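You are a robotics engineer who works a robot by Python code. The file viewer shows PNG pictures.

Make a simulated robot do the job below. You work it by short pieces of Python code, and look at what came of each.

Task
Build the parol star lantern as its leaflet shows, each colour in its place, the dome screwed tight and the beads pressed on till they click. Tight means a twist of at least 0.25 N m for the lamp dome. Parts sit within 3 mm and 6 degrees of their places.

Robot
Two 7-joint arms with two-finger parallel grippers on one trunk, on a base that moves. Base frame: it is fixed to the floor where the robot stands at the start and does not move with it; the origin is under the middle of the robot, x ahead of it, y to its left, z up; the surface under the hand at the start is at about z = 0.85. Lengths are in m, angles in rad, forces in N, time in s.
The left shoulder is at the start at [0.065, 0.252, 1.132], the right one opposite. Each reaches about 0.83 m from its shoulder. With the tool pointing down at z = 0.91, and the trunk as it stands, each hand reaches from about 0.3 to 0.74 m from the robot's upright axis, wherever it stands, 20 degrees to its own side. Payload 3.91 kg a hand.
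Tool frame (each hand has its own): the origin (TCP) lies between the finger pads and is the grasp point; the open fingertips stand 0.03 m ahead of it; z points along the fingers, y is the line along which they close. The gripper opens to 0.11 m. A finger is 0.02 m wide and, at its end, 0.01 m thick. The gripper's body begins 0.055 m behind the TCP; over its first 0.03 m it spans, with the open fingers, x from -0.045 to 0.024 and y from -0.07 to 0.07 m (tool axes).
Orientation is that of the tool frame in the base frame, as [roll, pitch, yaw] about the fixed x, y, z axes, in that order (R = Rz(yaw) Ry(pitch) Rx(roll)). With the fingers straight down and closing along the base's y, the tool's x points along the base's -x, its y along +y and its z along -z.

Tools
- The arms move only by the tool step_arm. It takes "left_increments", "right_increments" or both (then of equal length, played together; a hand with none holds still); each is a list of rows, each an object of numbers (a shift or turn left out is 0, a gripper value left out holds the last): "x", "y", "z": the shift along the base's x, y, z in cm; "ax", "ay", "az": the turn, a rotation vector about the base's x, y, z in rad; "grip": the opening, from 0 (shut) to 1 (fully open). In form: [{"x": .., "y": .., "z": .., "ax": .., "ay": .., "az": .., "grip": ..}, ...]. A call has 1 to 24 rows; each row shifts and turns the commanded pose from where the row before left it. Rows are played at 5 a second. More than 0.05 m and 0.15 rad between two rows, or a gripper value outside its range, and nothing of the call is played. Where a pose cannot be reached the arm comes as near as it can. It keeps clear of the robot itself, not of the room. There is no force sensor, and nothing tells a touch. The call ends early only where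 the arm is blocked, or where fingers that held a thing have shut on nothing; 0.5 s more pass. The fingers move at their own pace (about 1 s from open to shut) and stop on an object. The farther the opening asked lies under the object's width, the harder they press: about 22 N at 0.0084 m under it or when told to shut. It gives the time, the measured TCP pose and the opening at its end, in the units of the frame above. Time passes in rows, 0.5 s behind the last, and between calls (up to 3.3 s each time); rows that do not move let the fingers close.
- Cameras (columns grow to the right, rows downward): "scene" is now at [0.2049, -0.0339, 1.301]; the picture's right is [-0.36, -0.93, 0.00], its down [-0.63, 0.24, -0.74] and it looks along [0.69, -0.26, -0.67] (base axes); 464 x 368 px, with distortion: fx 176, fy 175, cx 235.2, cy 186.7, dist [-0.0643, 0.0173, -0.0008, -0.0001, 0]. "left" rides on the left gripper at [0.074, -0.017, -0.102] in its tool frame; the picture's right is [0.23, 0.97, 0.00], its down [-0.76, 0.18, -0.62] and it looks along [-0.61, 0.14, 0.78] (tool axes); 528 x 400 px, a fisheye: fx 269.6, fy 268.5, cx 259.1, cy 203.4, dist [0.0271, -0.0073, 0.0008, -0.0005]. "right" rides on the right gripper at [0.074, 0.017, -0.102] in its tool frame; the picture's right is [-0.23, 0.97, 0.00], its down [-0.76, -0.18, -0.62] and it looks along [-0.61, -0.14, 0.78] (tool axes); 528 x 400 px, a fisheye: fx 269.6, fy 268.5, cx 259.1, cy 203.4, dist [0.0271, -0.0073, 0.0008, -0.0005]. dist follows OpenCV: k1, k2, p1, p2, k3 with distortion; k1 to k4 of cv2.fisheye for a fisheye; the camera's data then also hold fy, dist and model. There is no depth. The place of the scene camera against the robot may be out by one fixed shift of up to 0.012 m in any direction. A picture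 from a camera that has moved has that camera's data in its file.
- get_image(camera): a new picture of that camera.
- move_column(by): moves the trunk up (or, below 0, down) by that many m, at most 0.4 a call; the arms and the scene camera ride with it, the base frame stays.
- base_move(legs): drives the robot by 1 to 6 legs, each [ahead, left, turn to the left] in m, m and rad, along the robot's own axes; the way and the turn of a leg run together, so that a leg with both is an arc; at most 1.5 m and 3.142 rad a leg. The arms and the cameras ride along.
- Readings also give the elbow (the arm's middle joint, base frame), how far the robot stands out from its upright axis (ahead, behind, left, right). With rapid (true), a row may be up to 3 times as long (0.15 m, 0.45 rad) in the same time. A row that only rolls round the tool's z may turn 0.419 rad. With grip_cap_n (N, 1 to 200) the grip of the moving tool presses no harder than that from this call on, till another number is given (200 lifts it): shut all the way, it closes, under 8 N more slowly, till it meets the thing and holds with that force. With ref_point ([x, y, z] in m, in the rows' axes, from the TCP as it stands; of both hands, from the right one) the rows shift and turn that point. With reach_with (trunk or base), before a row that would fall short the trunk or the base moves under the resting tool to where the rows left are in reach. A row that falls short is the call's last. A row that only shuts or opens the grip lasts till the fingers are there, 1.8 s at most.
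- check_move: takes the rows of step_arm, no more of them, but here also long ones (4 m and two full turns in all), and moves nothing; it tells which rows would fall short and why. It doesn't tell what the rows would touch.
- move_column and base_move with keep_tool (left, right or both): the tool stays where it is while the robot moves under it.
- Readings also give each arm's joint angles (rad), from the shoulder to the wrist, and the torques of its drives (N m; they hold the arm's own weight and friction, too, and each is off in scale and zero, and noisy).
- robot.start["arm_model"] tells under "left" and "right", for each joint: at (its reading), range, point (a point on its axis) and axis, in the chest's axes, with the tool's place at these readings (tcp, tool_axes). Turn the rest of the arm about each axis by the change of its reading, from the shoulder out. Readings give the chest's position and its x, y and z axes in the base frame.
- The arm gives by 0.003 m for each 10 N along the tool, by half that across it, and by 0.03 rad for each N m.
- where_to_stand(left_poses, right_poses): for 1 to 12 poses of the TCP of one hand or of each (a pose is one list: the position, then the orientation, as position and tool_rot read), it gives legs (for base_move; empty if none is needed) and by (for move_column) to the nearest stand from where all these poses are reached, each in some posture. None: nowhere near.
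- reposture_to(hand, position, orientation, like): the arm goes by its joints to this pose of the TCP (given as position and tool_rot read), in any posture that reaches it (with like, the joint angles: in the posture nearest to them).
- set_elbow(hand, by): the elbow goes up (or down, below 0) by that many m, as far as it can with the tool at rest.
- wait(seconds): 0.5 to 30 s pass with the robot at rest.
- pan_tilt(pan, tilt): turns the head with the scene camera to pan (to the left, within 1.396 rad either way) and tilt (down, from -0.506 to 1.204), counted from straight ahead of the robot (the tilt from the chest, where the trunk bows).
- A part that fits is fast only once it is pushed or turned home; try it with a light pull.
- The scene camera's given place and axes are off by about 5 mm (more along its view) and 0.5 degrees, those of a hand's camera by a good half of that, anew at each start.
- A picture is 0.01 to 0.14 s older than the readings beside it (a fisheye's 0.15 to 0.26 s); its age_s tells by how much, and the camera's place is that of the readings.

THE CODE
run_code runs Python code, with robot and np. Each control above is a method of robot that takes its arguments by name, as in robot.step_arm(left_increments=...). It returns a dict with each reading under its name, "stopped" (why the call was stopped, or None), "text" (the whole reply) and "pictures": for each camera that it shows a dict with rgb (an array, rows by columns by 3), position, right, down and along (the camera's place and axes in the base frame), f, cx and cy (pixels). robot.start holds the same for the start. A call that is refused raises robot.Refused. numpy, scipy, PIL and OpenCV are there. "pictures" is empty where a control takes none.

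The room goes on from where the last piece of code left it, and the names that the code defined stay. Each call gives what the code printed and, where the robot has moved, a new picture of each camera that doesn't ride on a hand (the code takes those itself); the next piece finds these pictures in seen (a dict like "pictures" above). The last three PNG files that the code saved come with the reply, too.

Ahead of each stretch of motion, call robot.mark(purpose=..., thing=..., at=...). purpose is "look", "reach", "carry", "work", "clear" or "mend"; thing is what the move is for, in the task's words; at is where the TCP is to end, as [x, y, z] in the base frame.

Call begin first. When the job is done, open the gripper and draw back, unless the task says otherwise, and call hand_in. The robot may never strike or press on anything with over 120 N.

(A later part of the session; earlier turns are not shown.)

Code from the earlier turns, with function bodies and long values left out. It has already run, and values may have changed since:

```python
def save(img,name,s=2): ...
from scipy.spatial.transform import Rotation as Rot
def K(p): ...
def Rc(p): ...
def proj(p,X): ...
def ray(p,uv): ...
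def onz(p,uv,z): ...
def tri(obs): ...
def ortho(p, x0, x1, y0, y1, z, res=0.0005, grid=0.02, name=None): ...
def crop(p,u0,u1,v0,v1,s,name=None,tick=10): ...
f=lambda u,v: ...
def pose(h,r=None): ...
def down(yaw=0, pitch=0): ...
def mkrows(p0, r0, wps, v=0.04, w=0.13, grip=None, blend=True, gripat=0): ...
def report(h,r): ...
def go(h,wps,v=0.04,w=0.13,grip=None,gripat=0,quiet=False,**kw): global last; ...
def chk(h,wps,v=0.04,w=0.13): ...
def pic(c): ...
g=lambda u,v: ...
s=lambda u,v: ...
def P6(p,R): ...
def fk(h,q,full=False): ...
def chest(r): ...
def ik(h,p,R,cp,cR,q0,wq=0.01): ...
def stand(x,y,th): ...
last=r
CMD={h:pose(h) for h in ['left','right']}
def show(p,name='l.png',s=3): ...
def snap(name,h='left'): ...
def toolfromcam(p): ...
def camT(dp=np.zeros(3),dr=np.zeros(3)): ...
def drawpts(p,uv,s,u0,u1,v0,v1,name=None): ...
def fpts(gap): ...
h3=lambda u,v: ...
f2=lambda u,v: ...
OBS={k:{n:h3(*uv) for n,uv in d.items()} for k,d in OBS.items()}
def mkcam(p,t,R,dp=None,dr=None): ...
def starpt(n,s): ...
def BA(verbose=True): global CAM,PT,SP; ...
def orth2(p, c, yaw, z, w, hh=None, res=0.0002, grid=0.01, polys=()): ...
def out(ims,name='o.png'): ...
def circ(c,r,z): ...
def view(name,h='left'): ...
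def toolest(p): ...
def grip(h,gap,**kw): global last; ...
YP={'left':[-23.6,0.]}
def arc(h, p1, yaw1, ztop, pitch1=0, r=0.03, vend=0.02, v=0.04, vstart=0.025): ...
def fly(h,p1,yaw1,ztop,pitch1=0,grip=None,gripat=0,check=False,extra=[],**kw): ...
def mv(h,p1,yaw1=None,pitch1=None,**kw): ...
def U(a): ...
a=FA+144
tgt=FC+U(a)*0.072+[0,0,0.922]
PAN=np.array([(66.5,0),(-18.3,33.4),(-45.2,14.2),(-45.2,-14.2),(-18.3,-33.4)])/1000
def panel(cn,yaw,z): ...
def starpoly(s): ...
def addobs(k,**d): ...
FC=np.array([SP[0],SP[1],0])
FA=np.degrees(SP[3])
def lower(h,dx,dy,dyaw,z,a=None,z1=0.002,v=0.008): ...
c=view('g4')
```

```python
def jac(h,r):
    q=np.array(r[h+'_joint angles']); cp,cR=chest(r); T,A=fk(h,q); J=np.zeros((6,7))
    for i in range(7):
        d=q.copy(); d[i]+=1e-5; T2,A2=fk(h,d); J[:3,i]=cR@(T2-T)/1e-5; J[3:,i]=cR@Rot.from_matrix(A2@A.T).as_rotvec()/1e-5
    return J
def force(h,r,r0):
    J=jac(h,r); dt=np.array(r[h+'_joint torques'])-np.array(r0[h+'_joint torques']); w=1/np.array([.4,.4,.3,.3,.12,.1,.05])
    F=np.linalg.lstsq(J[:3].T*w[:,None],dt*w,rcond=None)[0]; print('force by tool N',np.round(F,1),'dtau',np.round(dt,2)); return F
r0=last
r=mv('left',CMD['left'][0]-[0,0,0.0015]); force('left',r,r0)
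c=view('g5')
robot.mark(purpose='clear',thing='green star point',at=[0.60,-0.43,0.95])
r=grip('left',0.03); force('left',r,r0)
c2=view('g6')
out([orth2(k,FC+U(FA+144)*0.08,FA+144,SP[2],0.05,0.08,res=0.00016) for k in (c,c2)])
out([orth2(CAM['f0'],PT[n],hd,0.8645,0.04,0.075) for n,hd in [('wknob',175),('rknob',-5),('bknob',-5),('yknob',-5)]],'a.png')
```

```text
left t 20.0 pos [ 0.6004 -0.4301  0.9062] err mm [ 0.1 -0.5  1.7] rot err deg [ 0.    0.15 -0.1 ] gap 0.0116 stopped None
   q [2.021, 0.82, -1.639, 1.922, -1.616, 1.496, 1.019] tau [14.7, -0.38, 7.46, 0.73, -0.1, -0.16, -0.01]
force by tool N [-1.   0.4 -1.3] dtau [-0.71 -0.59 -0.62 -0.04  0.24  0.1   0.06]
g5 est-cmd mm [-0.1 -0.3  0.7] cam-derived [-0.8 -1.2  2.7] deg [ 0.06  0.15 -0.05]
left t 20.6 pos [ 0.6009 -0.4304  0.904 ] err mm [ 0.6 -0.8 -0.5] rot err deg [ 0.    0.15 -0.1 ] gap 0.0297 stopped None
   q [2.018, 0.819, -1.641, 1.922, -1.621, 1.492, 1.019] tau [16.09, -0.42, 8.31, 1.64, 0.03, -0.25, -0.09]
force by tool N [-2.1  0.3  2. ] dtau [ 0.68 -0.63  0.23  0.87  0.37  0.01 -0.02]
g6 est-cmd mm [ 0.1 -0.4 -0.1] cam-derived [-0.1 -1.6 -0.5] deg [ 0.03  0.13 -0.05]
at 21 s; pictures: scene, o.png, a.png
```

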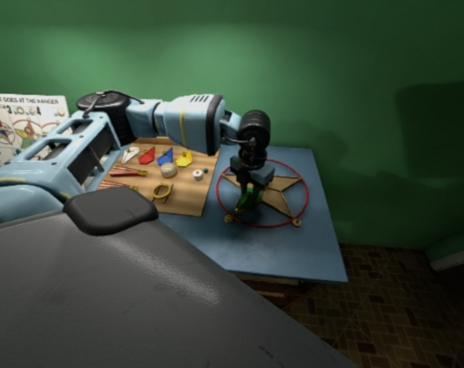

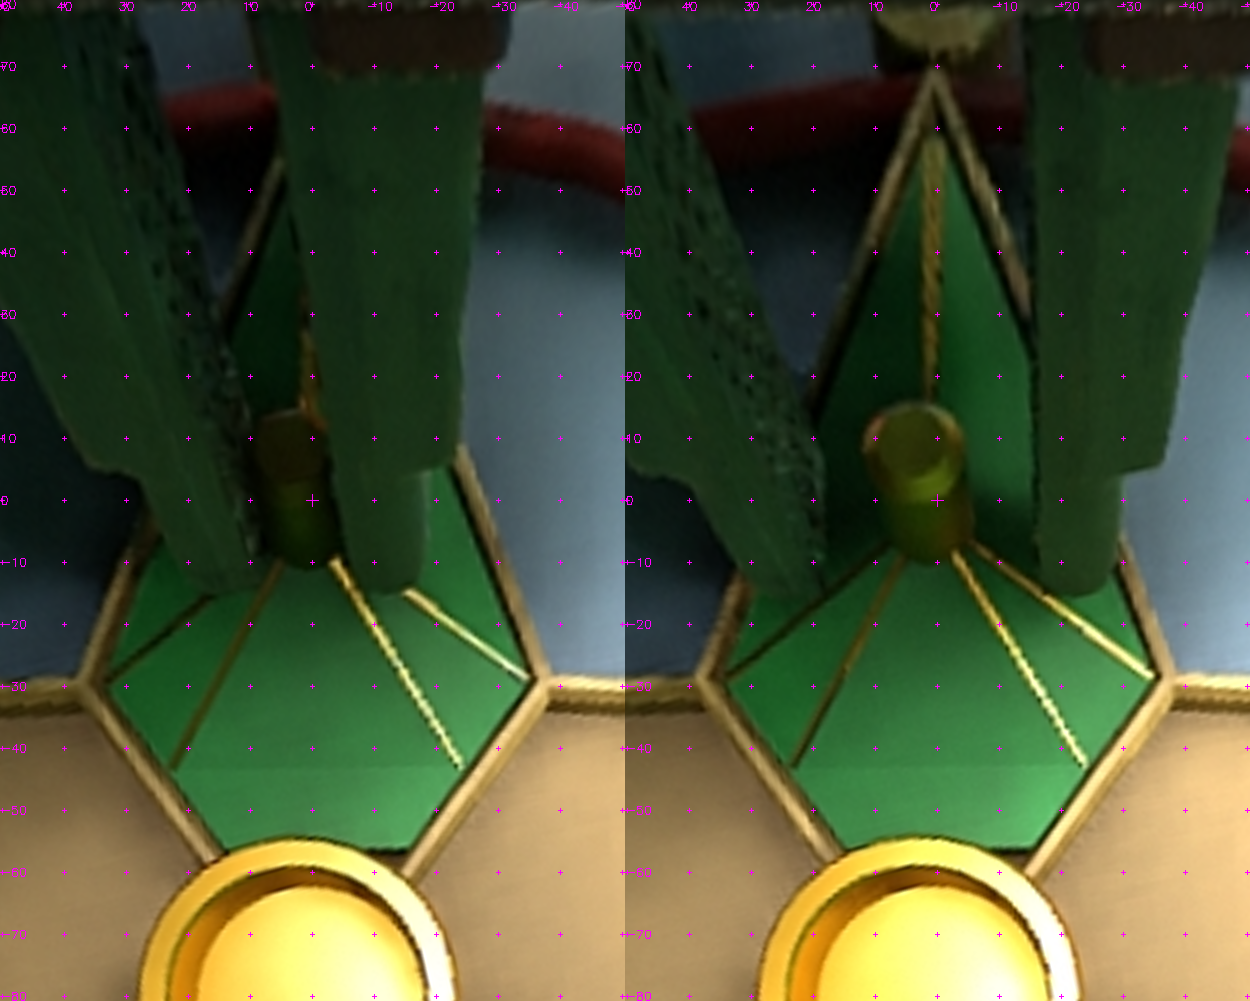

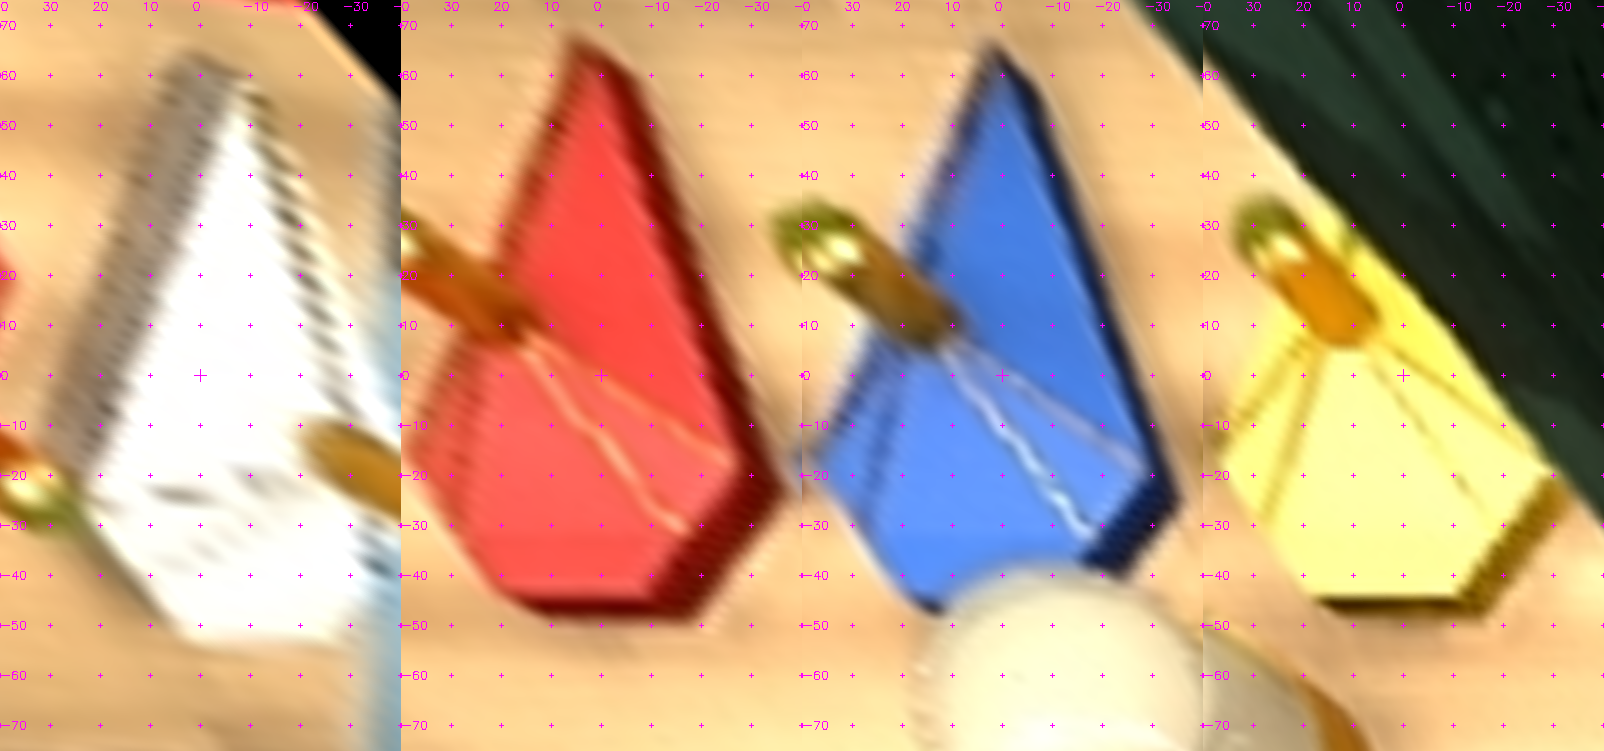

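```python
def L(v): return [float(x) for x in v]
kc=PT['yknob'].copy()
robot.mark(purpose='reach',thing='yellow star point',at=L([kc[0],kc[1],0.9075]))
r=fly('left',[kc[0],kc[1],0.932],-5,0.975)
c=view('y0'); show(c)
def lookpanel(c,kc,hd): out([orth2(c,kc,hd,0.864,0.05,0.075,res=0.00016,polys=[circ(kc,.006,.891),panel(kc,hd,.864)]),orth2(c,kc,hd,0.864,0.05,0.075,res=0.00016)])
lookpanel(c,kc,-5)
```

```text
left t 25.4 pos [ 0.7926 -0.1961  0.9315] err mm [-1.8 -1.2 -0.5] rot err deg [-0.14  0.07  0.04] gap 0.0297 stopped None
   q [2.018, 1.257, -1.562, 1.489, -1.574, 1.552, -2.386] tau [13.22, 0.6, 8.42, 0.94, -0.01, -0.33, -0.08]
y0 est-cmd mm [-0.4 -0.3  0.1] cam-derived [-0.8 -1.1  0.9] deg [-0.16  0.06  0.08]
at 25 s; pictures: scene, l.png, o.png
```

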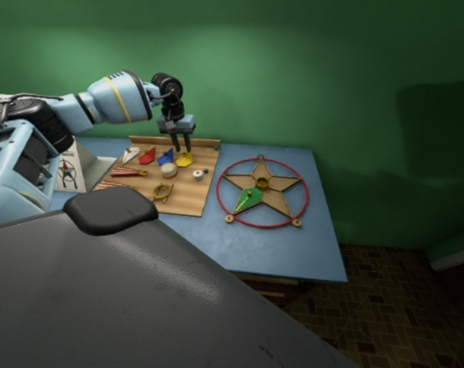

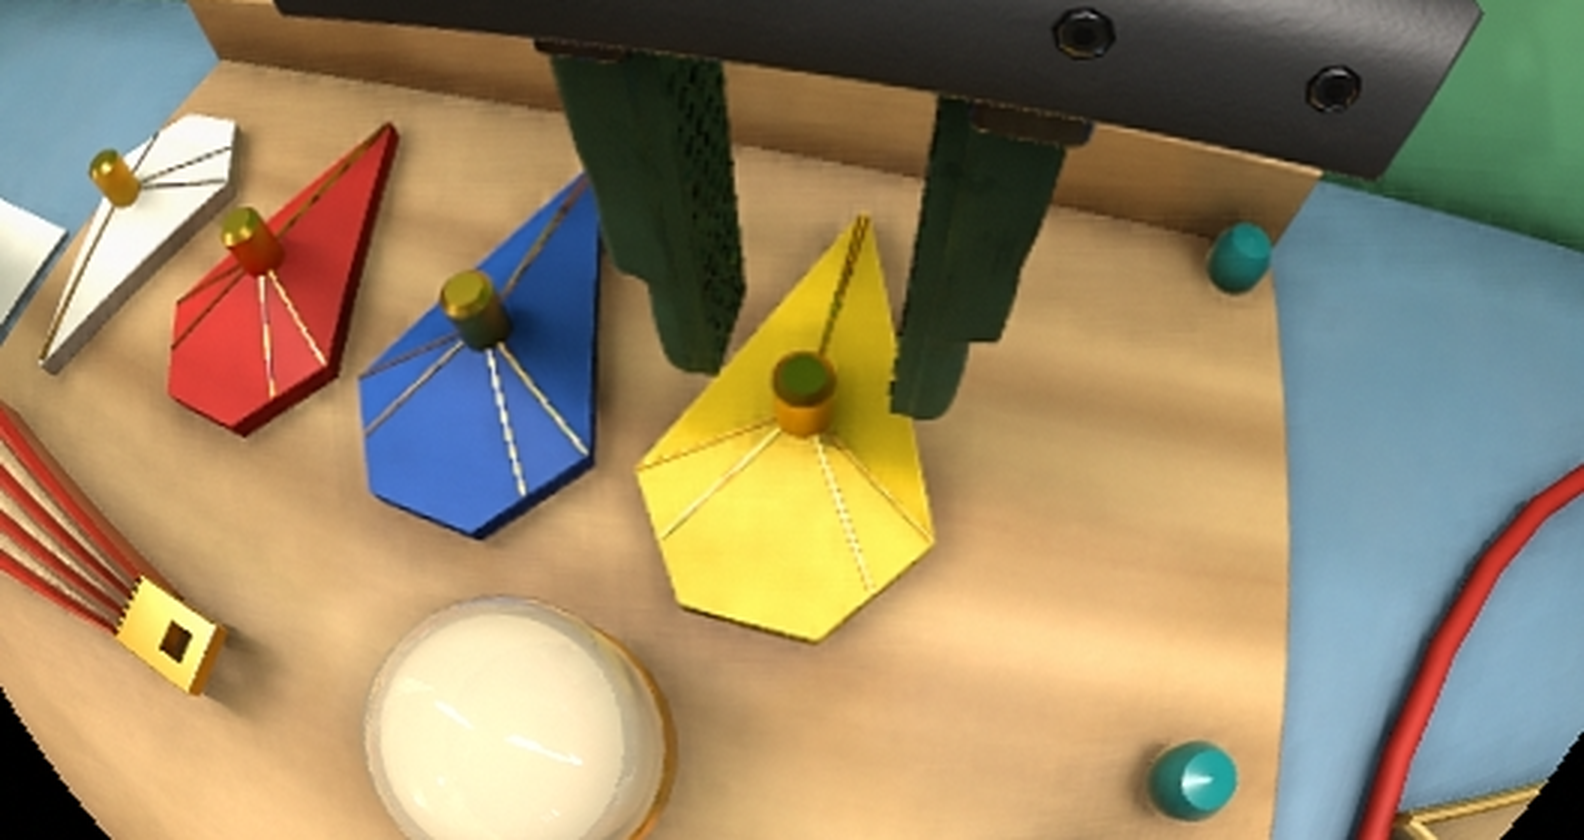

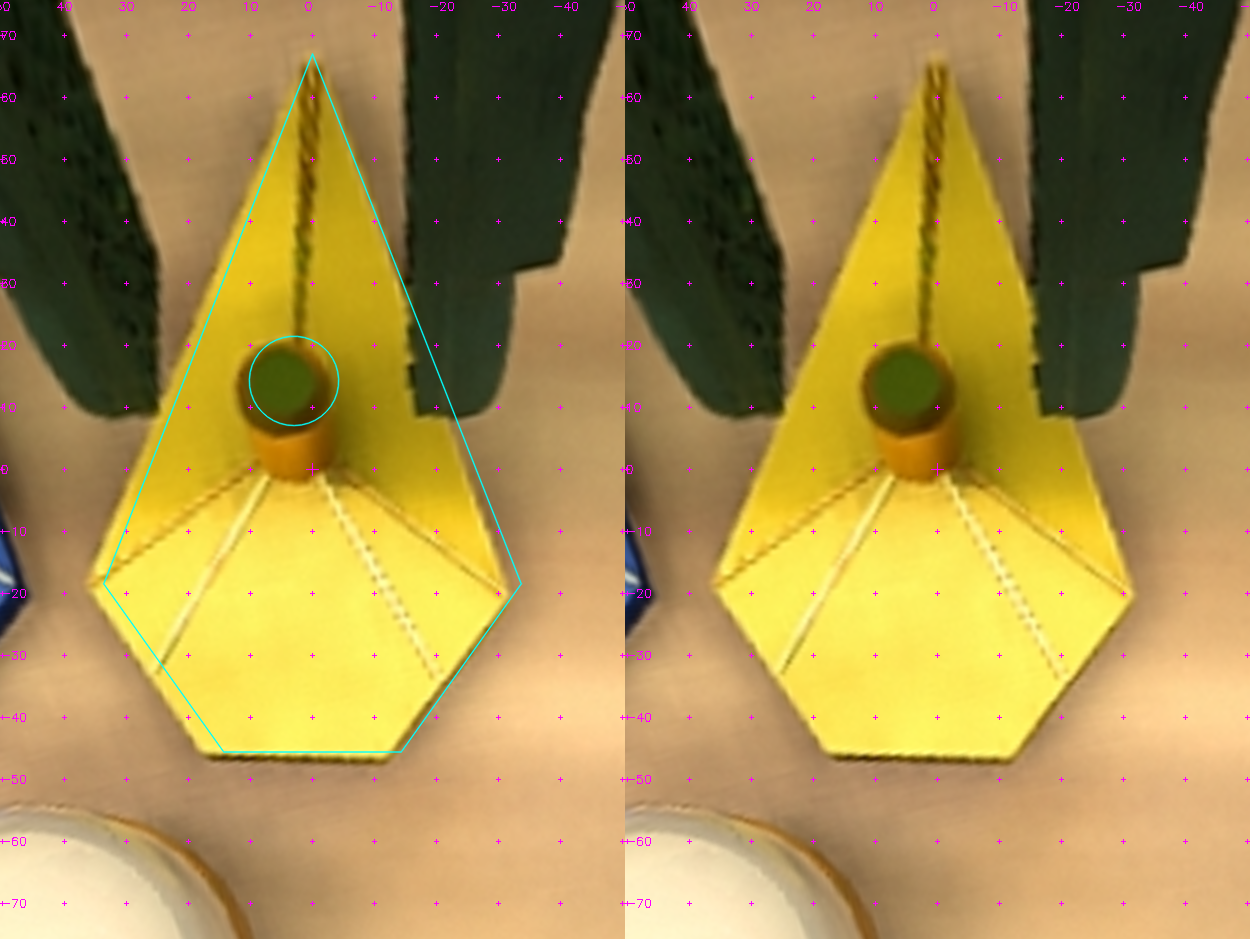

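```python
PAN=np.array([(67,1),(-18.7,33.8),(-45.2,14.8),(-45.2,-14.8),(-18.7,-33.8),(67,-1)])/1000
addobs('y0',yknob=(803,376),bknob=(465,290),rknob=(239,223),wknob=(106,162),wtip=(41,362),t1=(175,641),bead1=(1240,258),bead2=(1192,781))
def step(h,dx,dy,dyaw,z,a=None,**kw):
    a=YP[h][0] if a is None else a
    p=CMD[h][0]+U(a)*dx/1000+U(a+90)*dy/1000
    return mv(h,np.r_[p[:2],z],YP[h][0]+dyaw,**kw)
step('left',-0.8,2.0,-1.5,0.9075,v=0.015)
grip('left',0)
c=view('y1')
a=FA+72; tgt=FC+U(a)*0.0705+[0,0,0.921]
robot.mark(purpose='carry',thing='yellow star point',at=L(FC+U(a)*0.069+[0,0,0.905]))
r=fly('left',tgt,a,0.975)
c=view('y2'); show(c)
def hover(c,a,dz=0.0435):
    o=FC+U(a)*0.05
    out([orth2(c,o,a,SP[2],0.15,0.04,polys=starpoly(SP))],'a.png')
    out([orth2(c,o,a,z,0.05,0.045,res=0.000125) for z in (SP[2],c['T'][2]-dz)])
hover(c,a)
```

```text
left t 26.4 pos [ 0.7927 -0.1941  0.9083] err mm [-1.1 -1.3  0.8] rot err deg [-0.18  0.25 -0.18] gap 0.0297 stopped None
   q [1.97, 1.258, -1.573, 1.484, -1.583, 1.496, -2.421] tau [12.83, 1.0, 8.61, 0.69, 0.14, -0.25, -0.13]
left t 26.9 pos [ 0.7927 -0.1945  0.9084] err mm [-1.1 -1.7  0.9] rot err deg [-0.18  0.25 -0.18] gap 0.0117 stopped None
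   q [1.97, 1.257, -1.573, 1.484, -1.583, 1.496, -2.421] tau [13.13, 1.68, 8.41, 1.24, 0.09, -0.26, -0.13]
y1 est-cmd mm [-0.1 -0.3  0.1] cam-derived [ 0.6 -0.6  0.1] deg [-0.16  0.19 -0.11]
left t 30.1 pos [ 0.6774 -0.4106  0.921 ] err mm [-1.5 -0.6  0. ] rot err deg [-0.3   0.03 -0.18] gap 0.0117 stopped None
   q [2.002, 0.862, -1.578, 1.705, -1.602, 1.532, -0.511] tau [16.85, -0.2, 8.47, 1.02, 0.01, -0.33, -0.09]
y2 est-cmd mm [-0.3 -0.2  0.1] cam-derived [-0.3 -0.8  0.8] deg [-0.23  0.   -0.18]
at 30 s; pictures: scene, l.png, a.png, o.png
```

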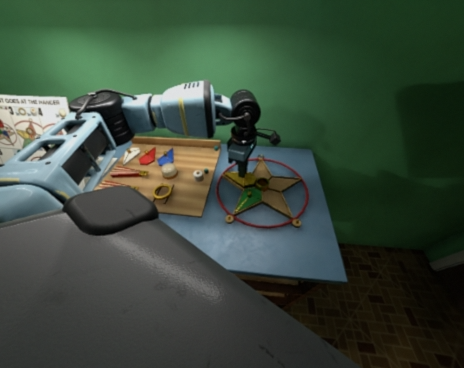

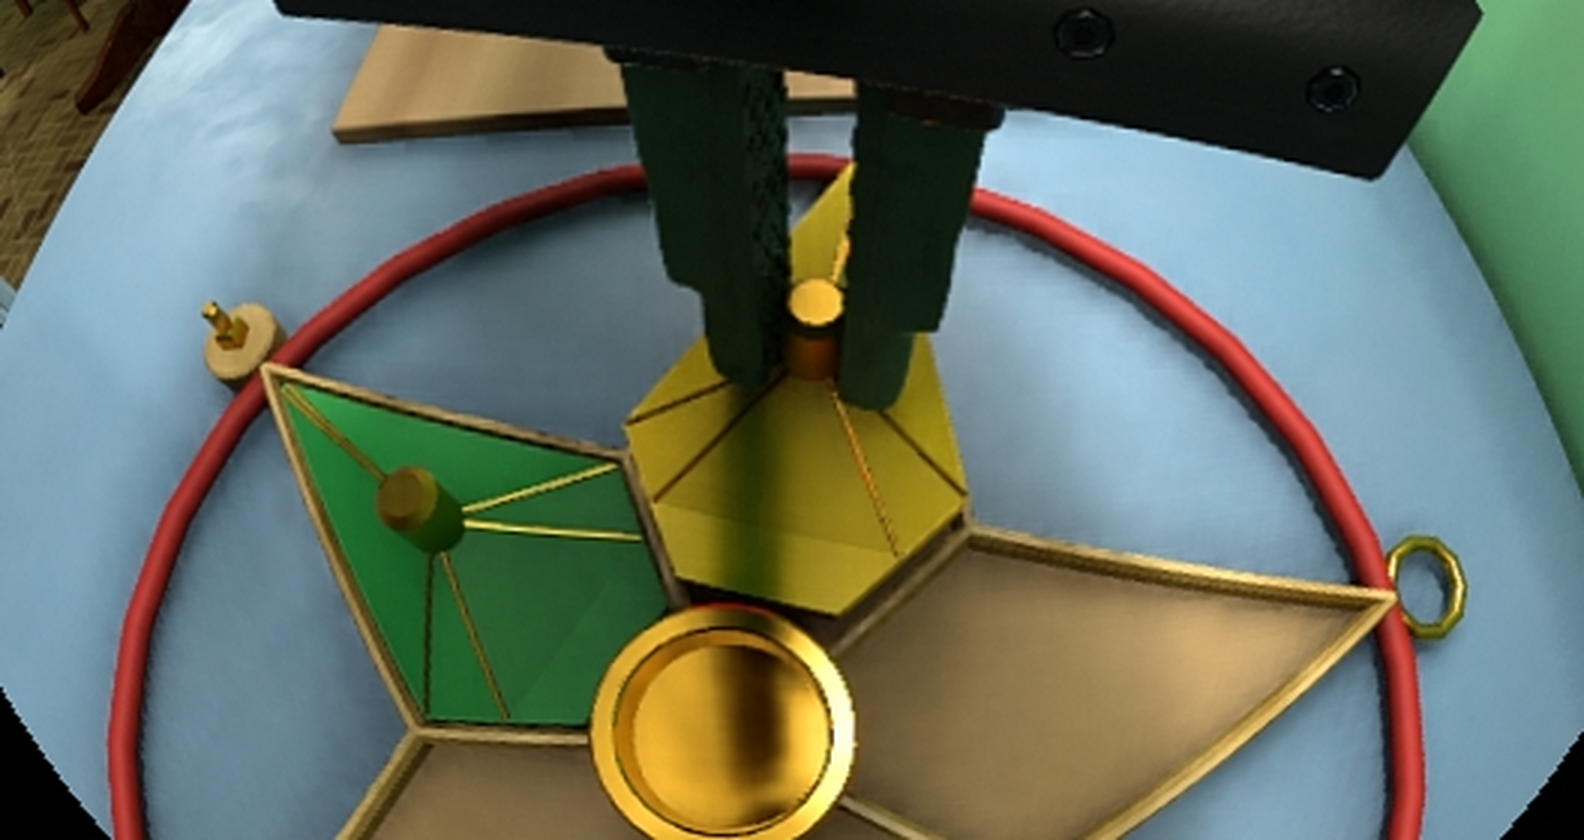

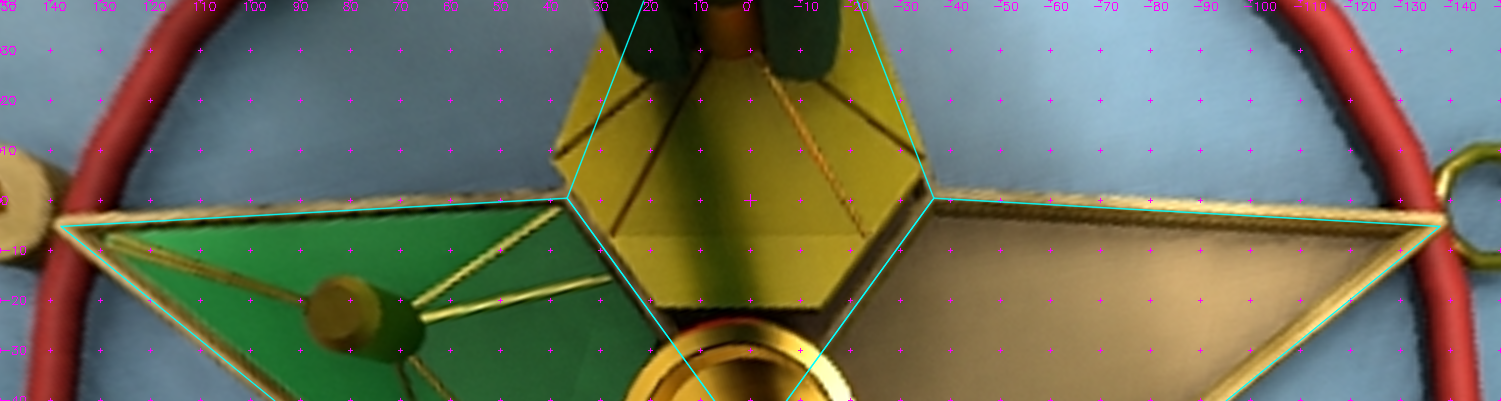

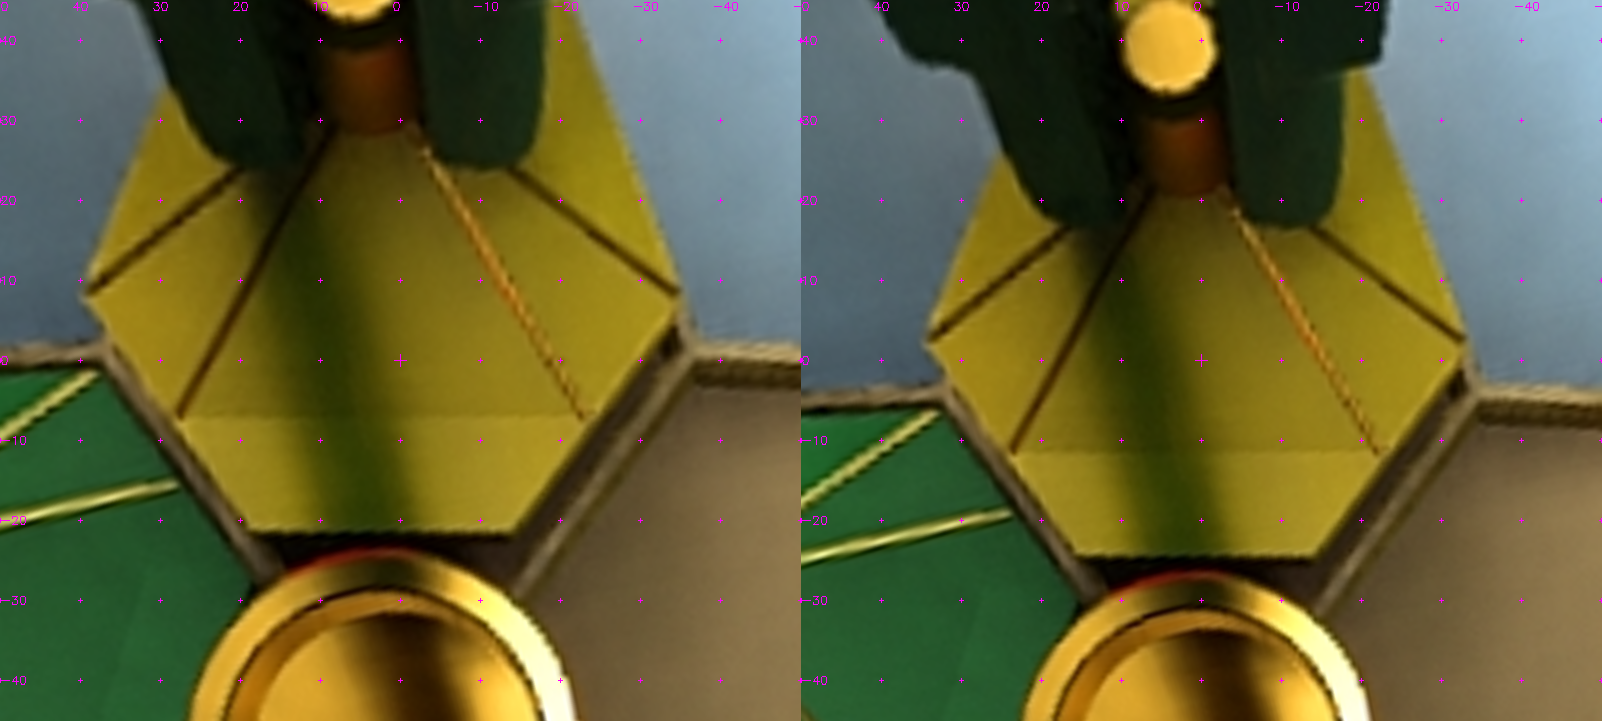

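```python
r0=last
r=lower('left',-0.5,-0.4,0.1,0.905); force('left',r,r0)
c=view('y3')
out([orth2(c,FC+U(a)*0.08,a,SP[2],0.05,0.08,res=0.00016)])
addobs('y2',YG=(625,459),RY=(971,531),G=(265,369),R=(1392,598),GB=(417,733),pegL=(239,340),hang=(1427,588),trayR=(334,131))
BA(False); FC=np.array([SP[0],SP[1],0]); FA=np.degrees(SP[3])
out([orth2(CAM['y0'],PT[n],hd,0.864,0.04,0.075,polys=[panel(PT[n],hd,.864)]) for n,hd in [('wknob',174),('rknob',-6),('bknob',-6)]],'a.png')
print({n:PT[n] for n in ['wknob','rknob','bknob','yknob']})
```

```text
left t 31.3 pos [ 0.6776 -0.4108  0.906 ] err mm [-1.5 -0.2  1. ] rot err deg [-0.09 -0.06 -0.4 ] gap 0.0117 stopped None
   q [1.976, 0.86, -1.585, 1.7, -1.623, 1.506, -0.513] tau [15.32, -0.27, 7.21, 0.95, 0.02, -0.42, -0.12]
force by tool N [ 0.1 -0.4 -3.7] dtau [-1.53 -0.07 -1.26 -0.07  0.01 -0.09 -0.03]
y3 est-cmd mm [-0.4  0.1  0.6] cam-derived [-0.8  0.8  3.3] deg [-0.1  -0.08 -0.33]
rms 0.7960535280258547 dp [-0.0001  0.0018  0.0016] [0.0004 0.0002 0.0006] dr [-0.0023 -0.0022  0.0018] [0.0012 0.0018 0.0013] fing [ 0.0011 -0.0001 -0.0005] 
star [ 0.652  -0.4749  0.8624 -0.0761  0.145   0.0624] [0.0004 0.0004 0.0008 0.0017 0.0004 0.0002]
{'wknob': array([0.828 , 0.0417, 0.8893]), 'rknob': array([ 0.8122, -0.0394,  0.8907]), 'bknob': array([ 0.8039, -0.116 ,  0.8905]), 'yknob': array([ 0.795 , -0.1935,  0.8905])}
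at 31 s; pictures: scene, o.png, a.png
```

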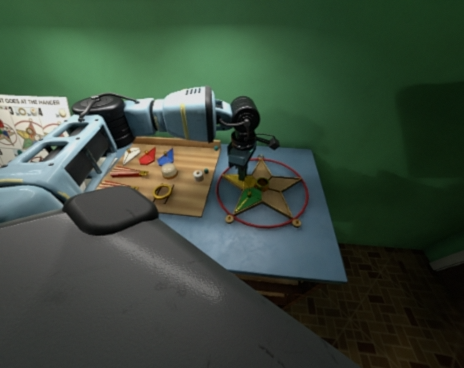

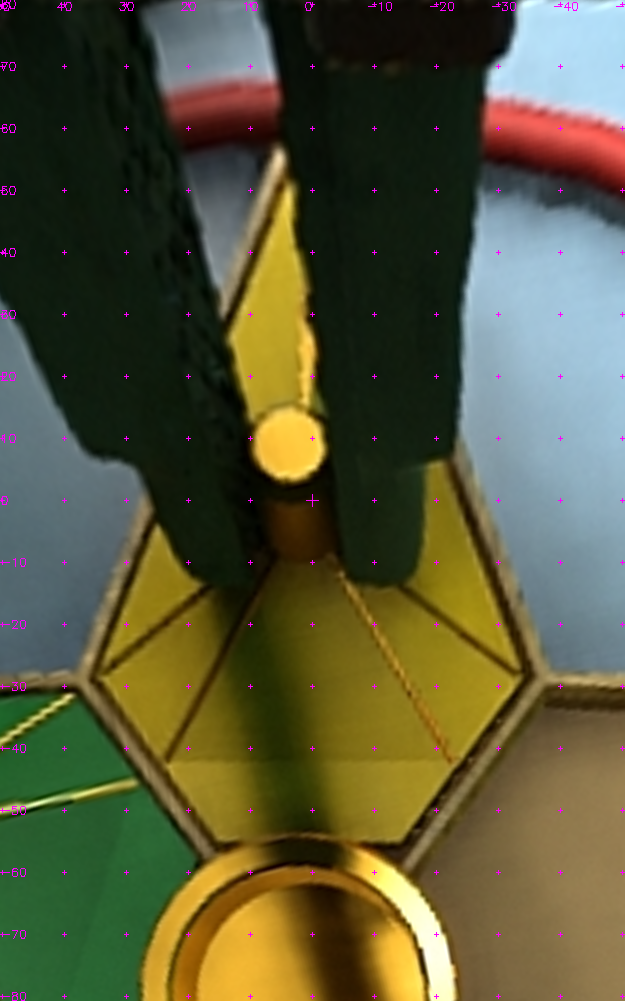

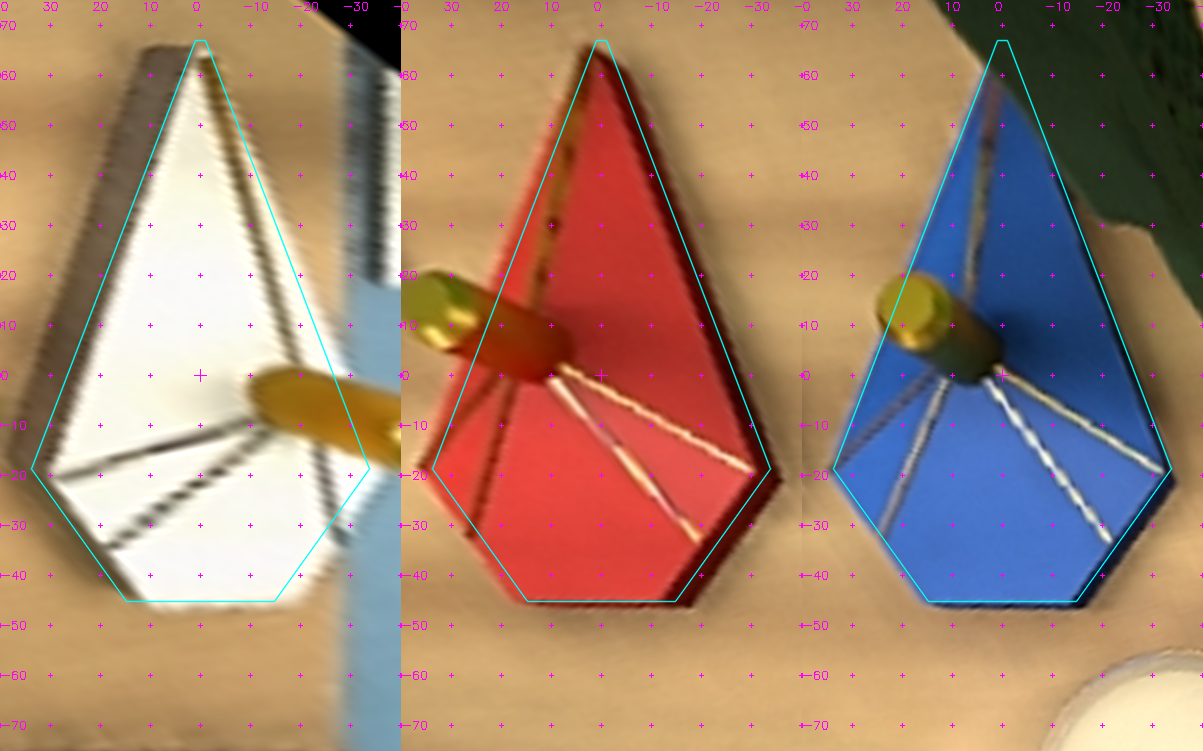

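```python
robot.mark(purpose='clear',thing='yellow star point',at=L(CMD['left'][0]+[0,0,0.05]))
grip('left',0.03)
c=view('y4'); out([orth2(c,FC+U(a)*0.08,a,SP[2],0.05,0.08,res=0.00016)],'a.png')
kc=PT['bknob'].copy()
robot.mark(purpose='reach',thing='blue star point',at=L([kc[0],kc[1],0.908]))
r=fly('left',[kc[0],kc[1],0.93],84,0.97)
c=view('b0'); show(c); lookpanel(c,kc,-6)
```

```text
left t 32.0 pos [ 0.6768 -0.4116  0.9058] err mm [-2.3 -1.   0.8] rot err deg [ 0.41 -0.07 -0.34] gap 0.0298 stopped None
   q [1.976, 0.855, -1.588, 1.696, -1.625, 1.511, -0.511] tau [17.49, 0.09, 8.7, 1.63, 0.15, -0.2, -0.09]
y4 est-cmd mm [-0.5 -0.3  0.3] cam-derived [-0.8 -1.1  1.2] deg [ 0.36 -0.07 -0.29]
left t 34.8 pos [ 0.8024 -0.1175  0.9297] err mm [-1.5 -1.5 -0.3] rot err deg [-0.14 -0.25 -0.26] gap 0.0298 stopped None
   q [2.026, 1.384, -1.578, 1.436, -1.571, 1.539, -1.019] tau [12.22, 0.17, 8.56, 1.07, -0.06, -0.18, 0.0]
b0 est-cmd mm [-0.3 -0.4 -0.1] cam-derived [-0.5 -1.  -0.3] deg [-0.13 -0.21 -0.24]
at 35 s; pictures: scene, a.png, l.png, o.png
```

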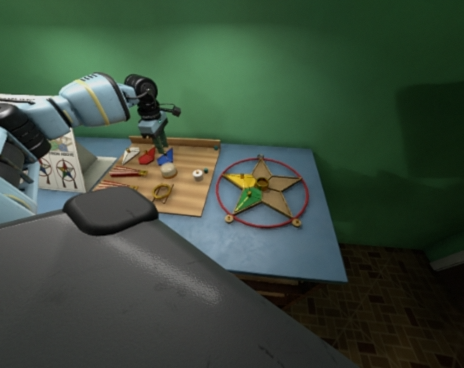

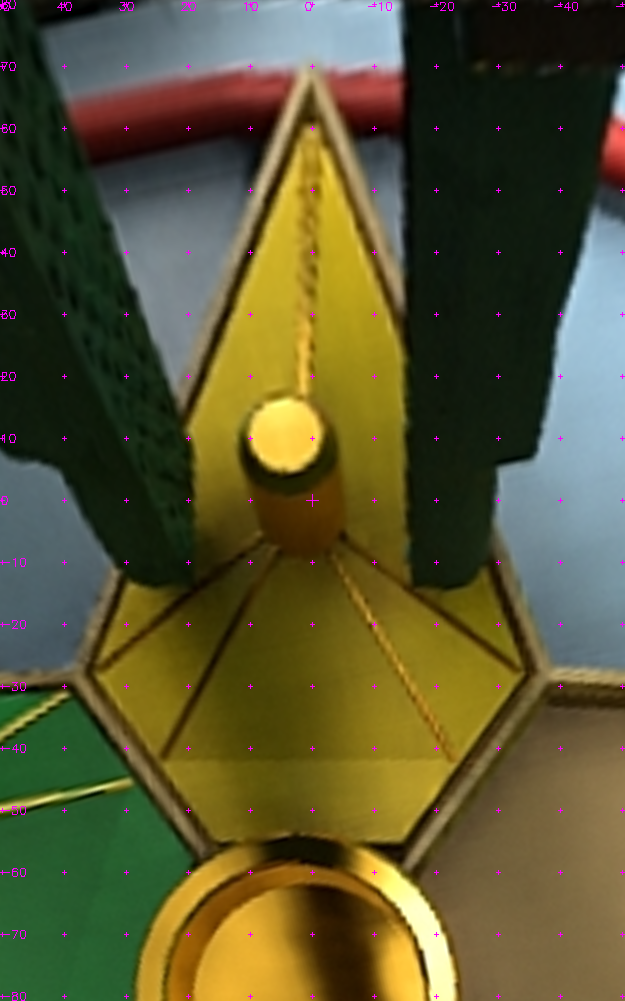

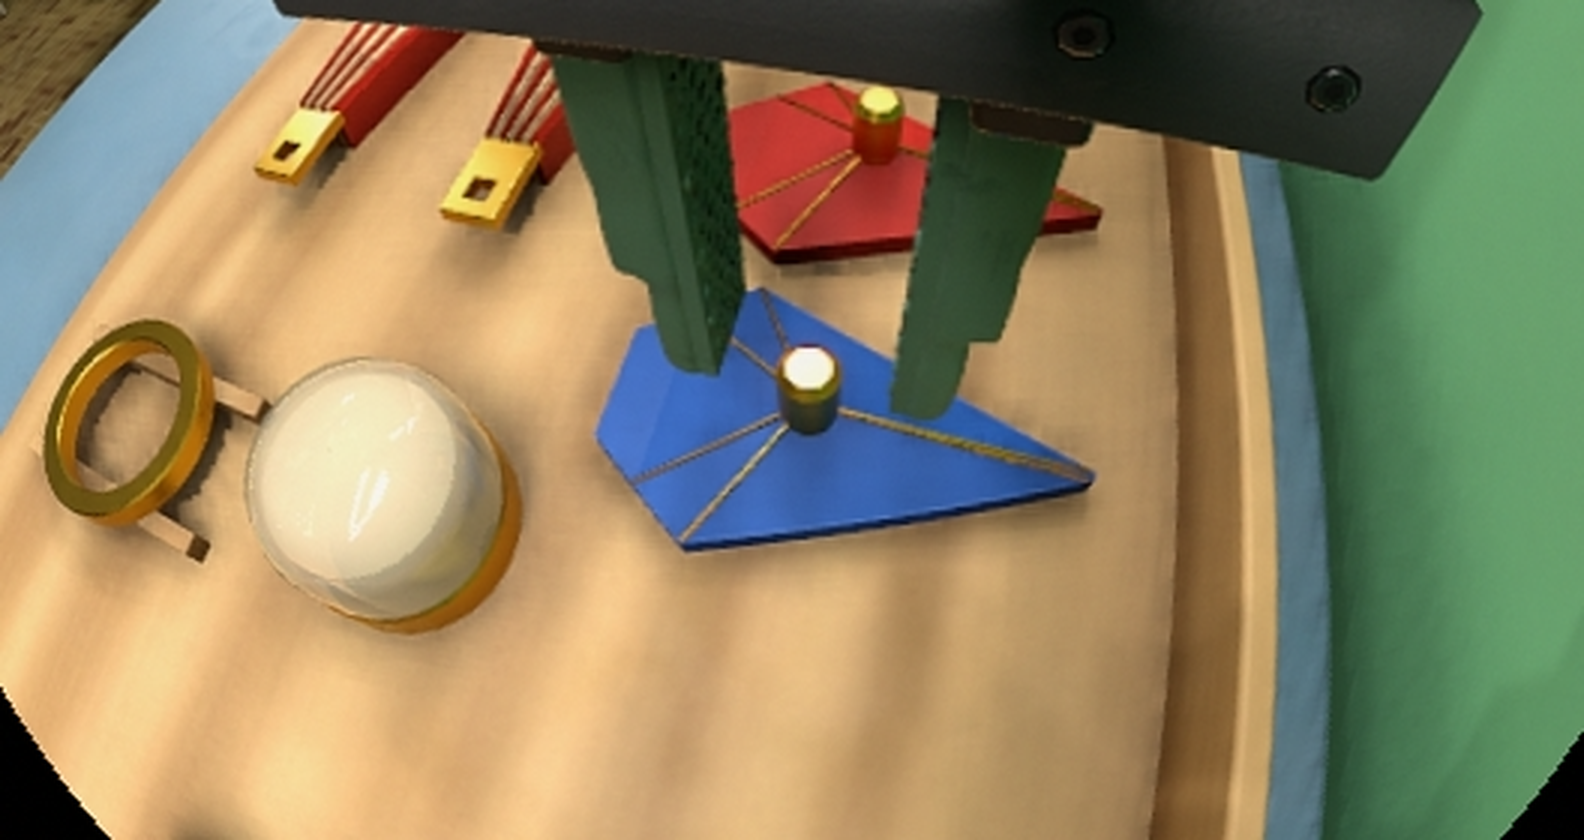

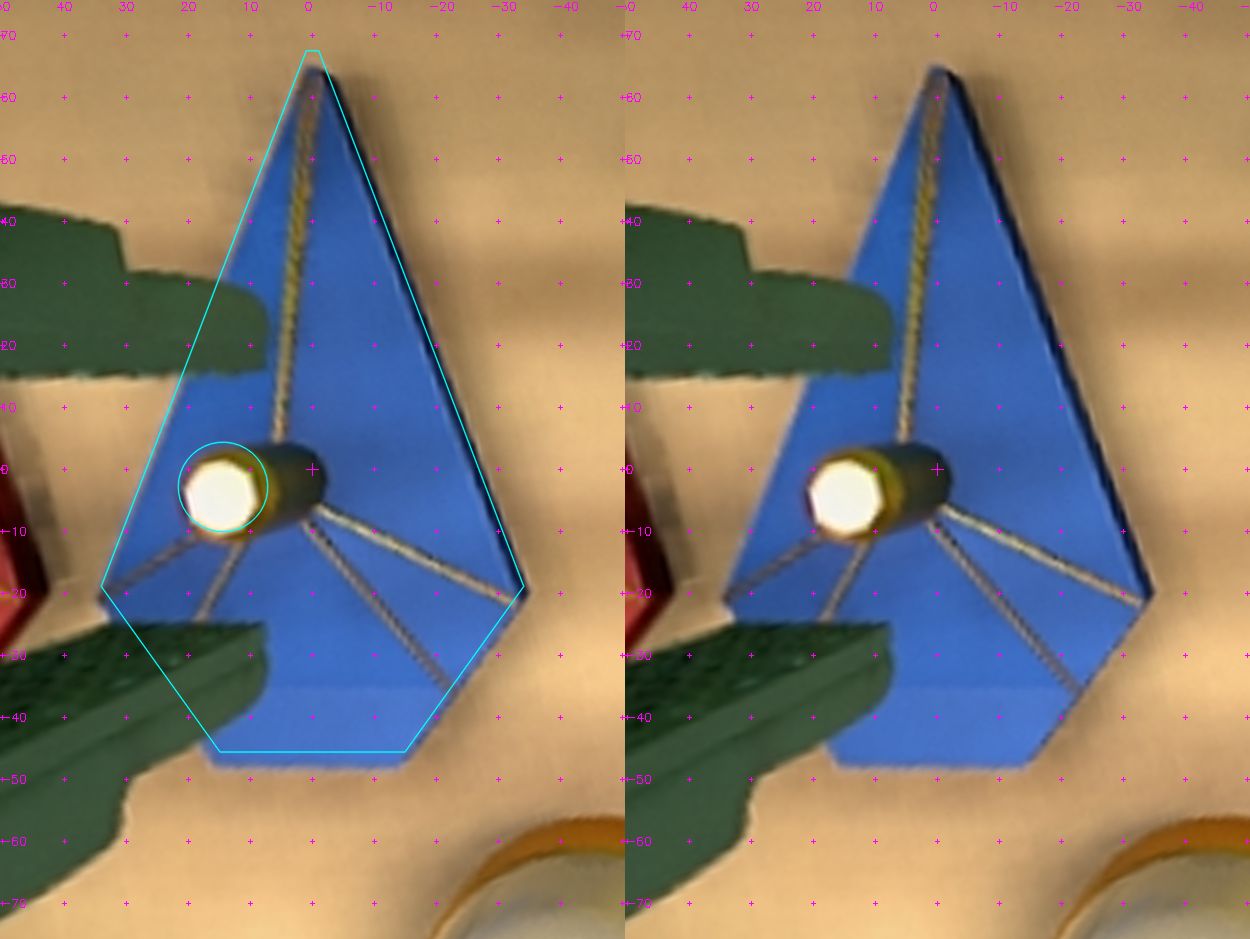

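```python
PAN=np.array([(65.5,1),(-19.6,33.4),(-46,14.7),(-46,-14.7),(-19.6,-33.4),(65.5,-1)])/1000
addobs('b0',bknob=(809,367),rknob=(879,99),t1=(480,189),t2=(288,151))
step('left',-1.2,0.2,-0.4,0.908,a=-6,v=0.015)
grip('left',0)
c=view('b1')
a=FA-144; tgt=FC+U(a)*0.0705+[0,0,0.9215]
robot.mark(purpose='carry',thing='blue star point',at=L(FC+U(a)*0.07+[0,0,0.906]))
fly('left',tgt,a+90,0.98,check=True)
```

```text
left t 35.7 pos [ 0.8017 -0.1175  0.9085] err mm [-1.  -1.8  0.5] rot err deg [-0.14 -0.25  0.14] gap 0.0298 stopped None
   q [1.984, 1.386, -1.592, 1.44, -1.573, 1.484, -1.018] tau [11.05, 0.97, 8.41, 0.78, 0.1, -0.23, -0.06]
left t 36.3 pos [ 0.8016 -0.1175  0.9086] err mm [-1.1 -1.8  0.6] rot err deg [-0.14 -0.25  0.14] gap 0.0117 stopped None
   q [1.984, 1.386, -1.59, 1.44, -1.573, 1.484, -1.016] tau [11.06, 0.61, 8.33, 1.07, 0.1, -0.28, -0.09]
b1 est-cmd mm [-0.4 -0.5  0.4] cam-derived [-1.7 -1.4  1.8] deg [-0.1  -0.17  0.17]
22 every row is in reach
at 36 s; pictures: scene
```

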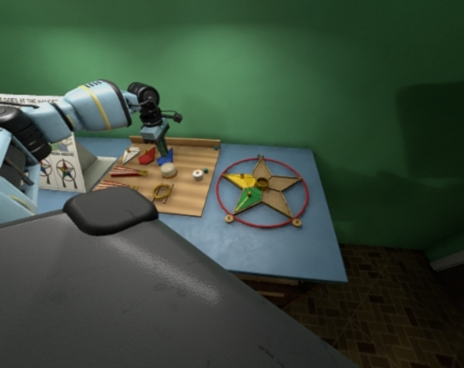

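```python
r=fly('left',tgt,a+90,0.98)
c=view('b2'); show(c)
def hover2(c,a,dz=0.0425,zp=None):
    o=FC+U(a)*0.0705; zp=c['T'][2]-dz if zp is None else zp
    out([orth2(c,o,a,SP[2],0.055,0.085,res=0.00015,polys=starpoly(SP),grid=0.0105),orth2(c,o,a,zp,0.055,0.085,res=0.00015,polys=[panel(o,a,zp)],grid=0.0105)])
hover2(c,a)
```

```text
left t 41.2 pos [ 0.59   -0.5138  0.921 ] err mm [-2.  -1.9 -0.5] rot err deg [ 0.08  0.09 -0.06] gap 0.0117 stopped None
   q [2.011, 0.572, -1.58, 1.707, -1.604, 1.548, -2.417] tau [18.1, 0.41, 8.27, 1.35, 0.0, -0.28, -0.05]
b2 est-cmd mm [-0.6 -0.6  0.1] cam-derived [-2.1 -1.8  1.1] deg [ 0.04  0.02 -0.13]
at 41 s; pictures: scene, l.png, o.png
```

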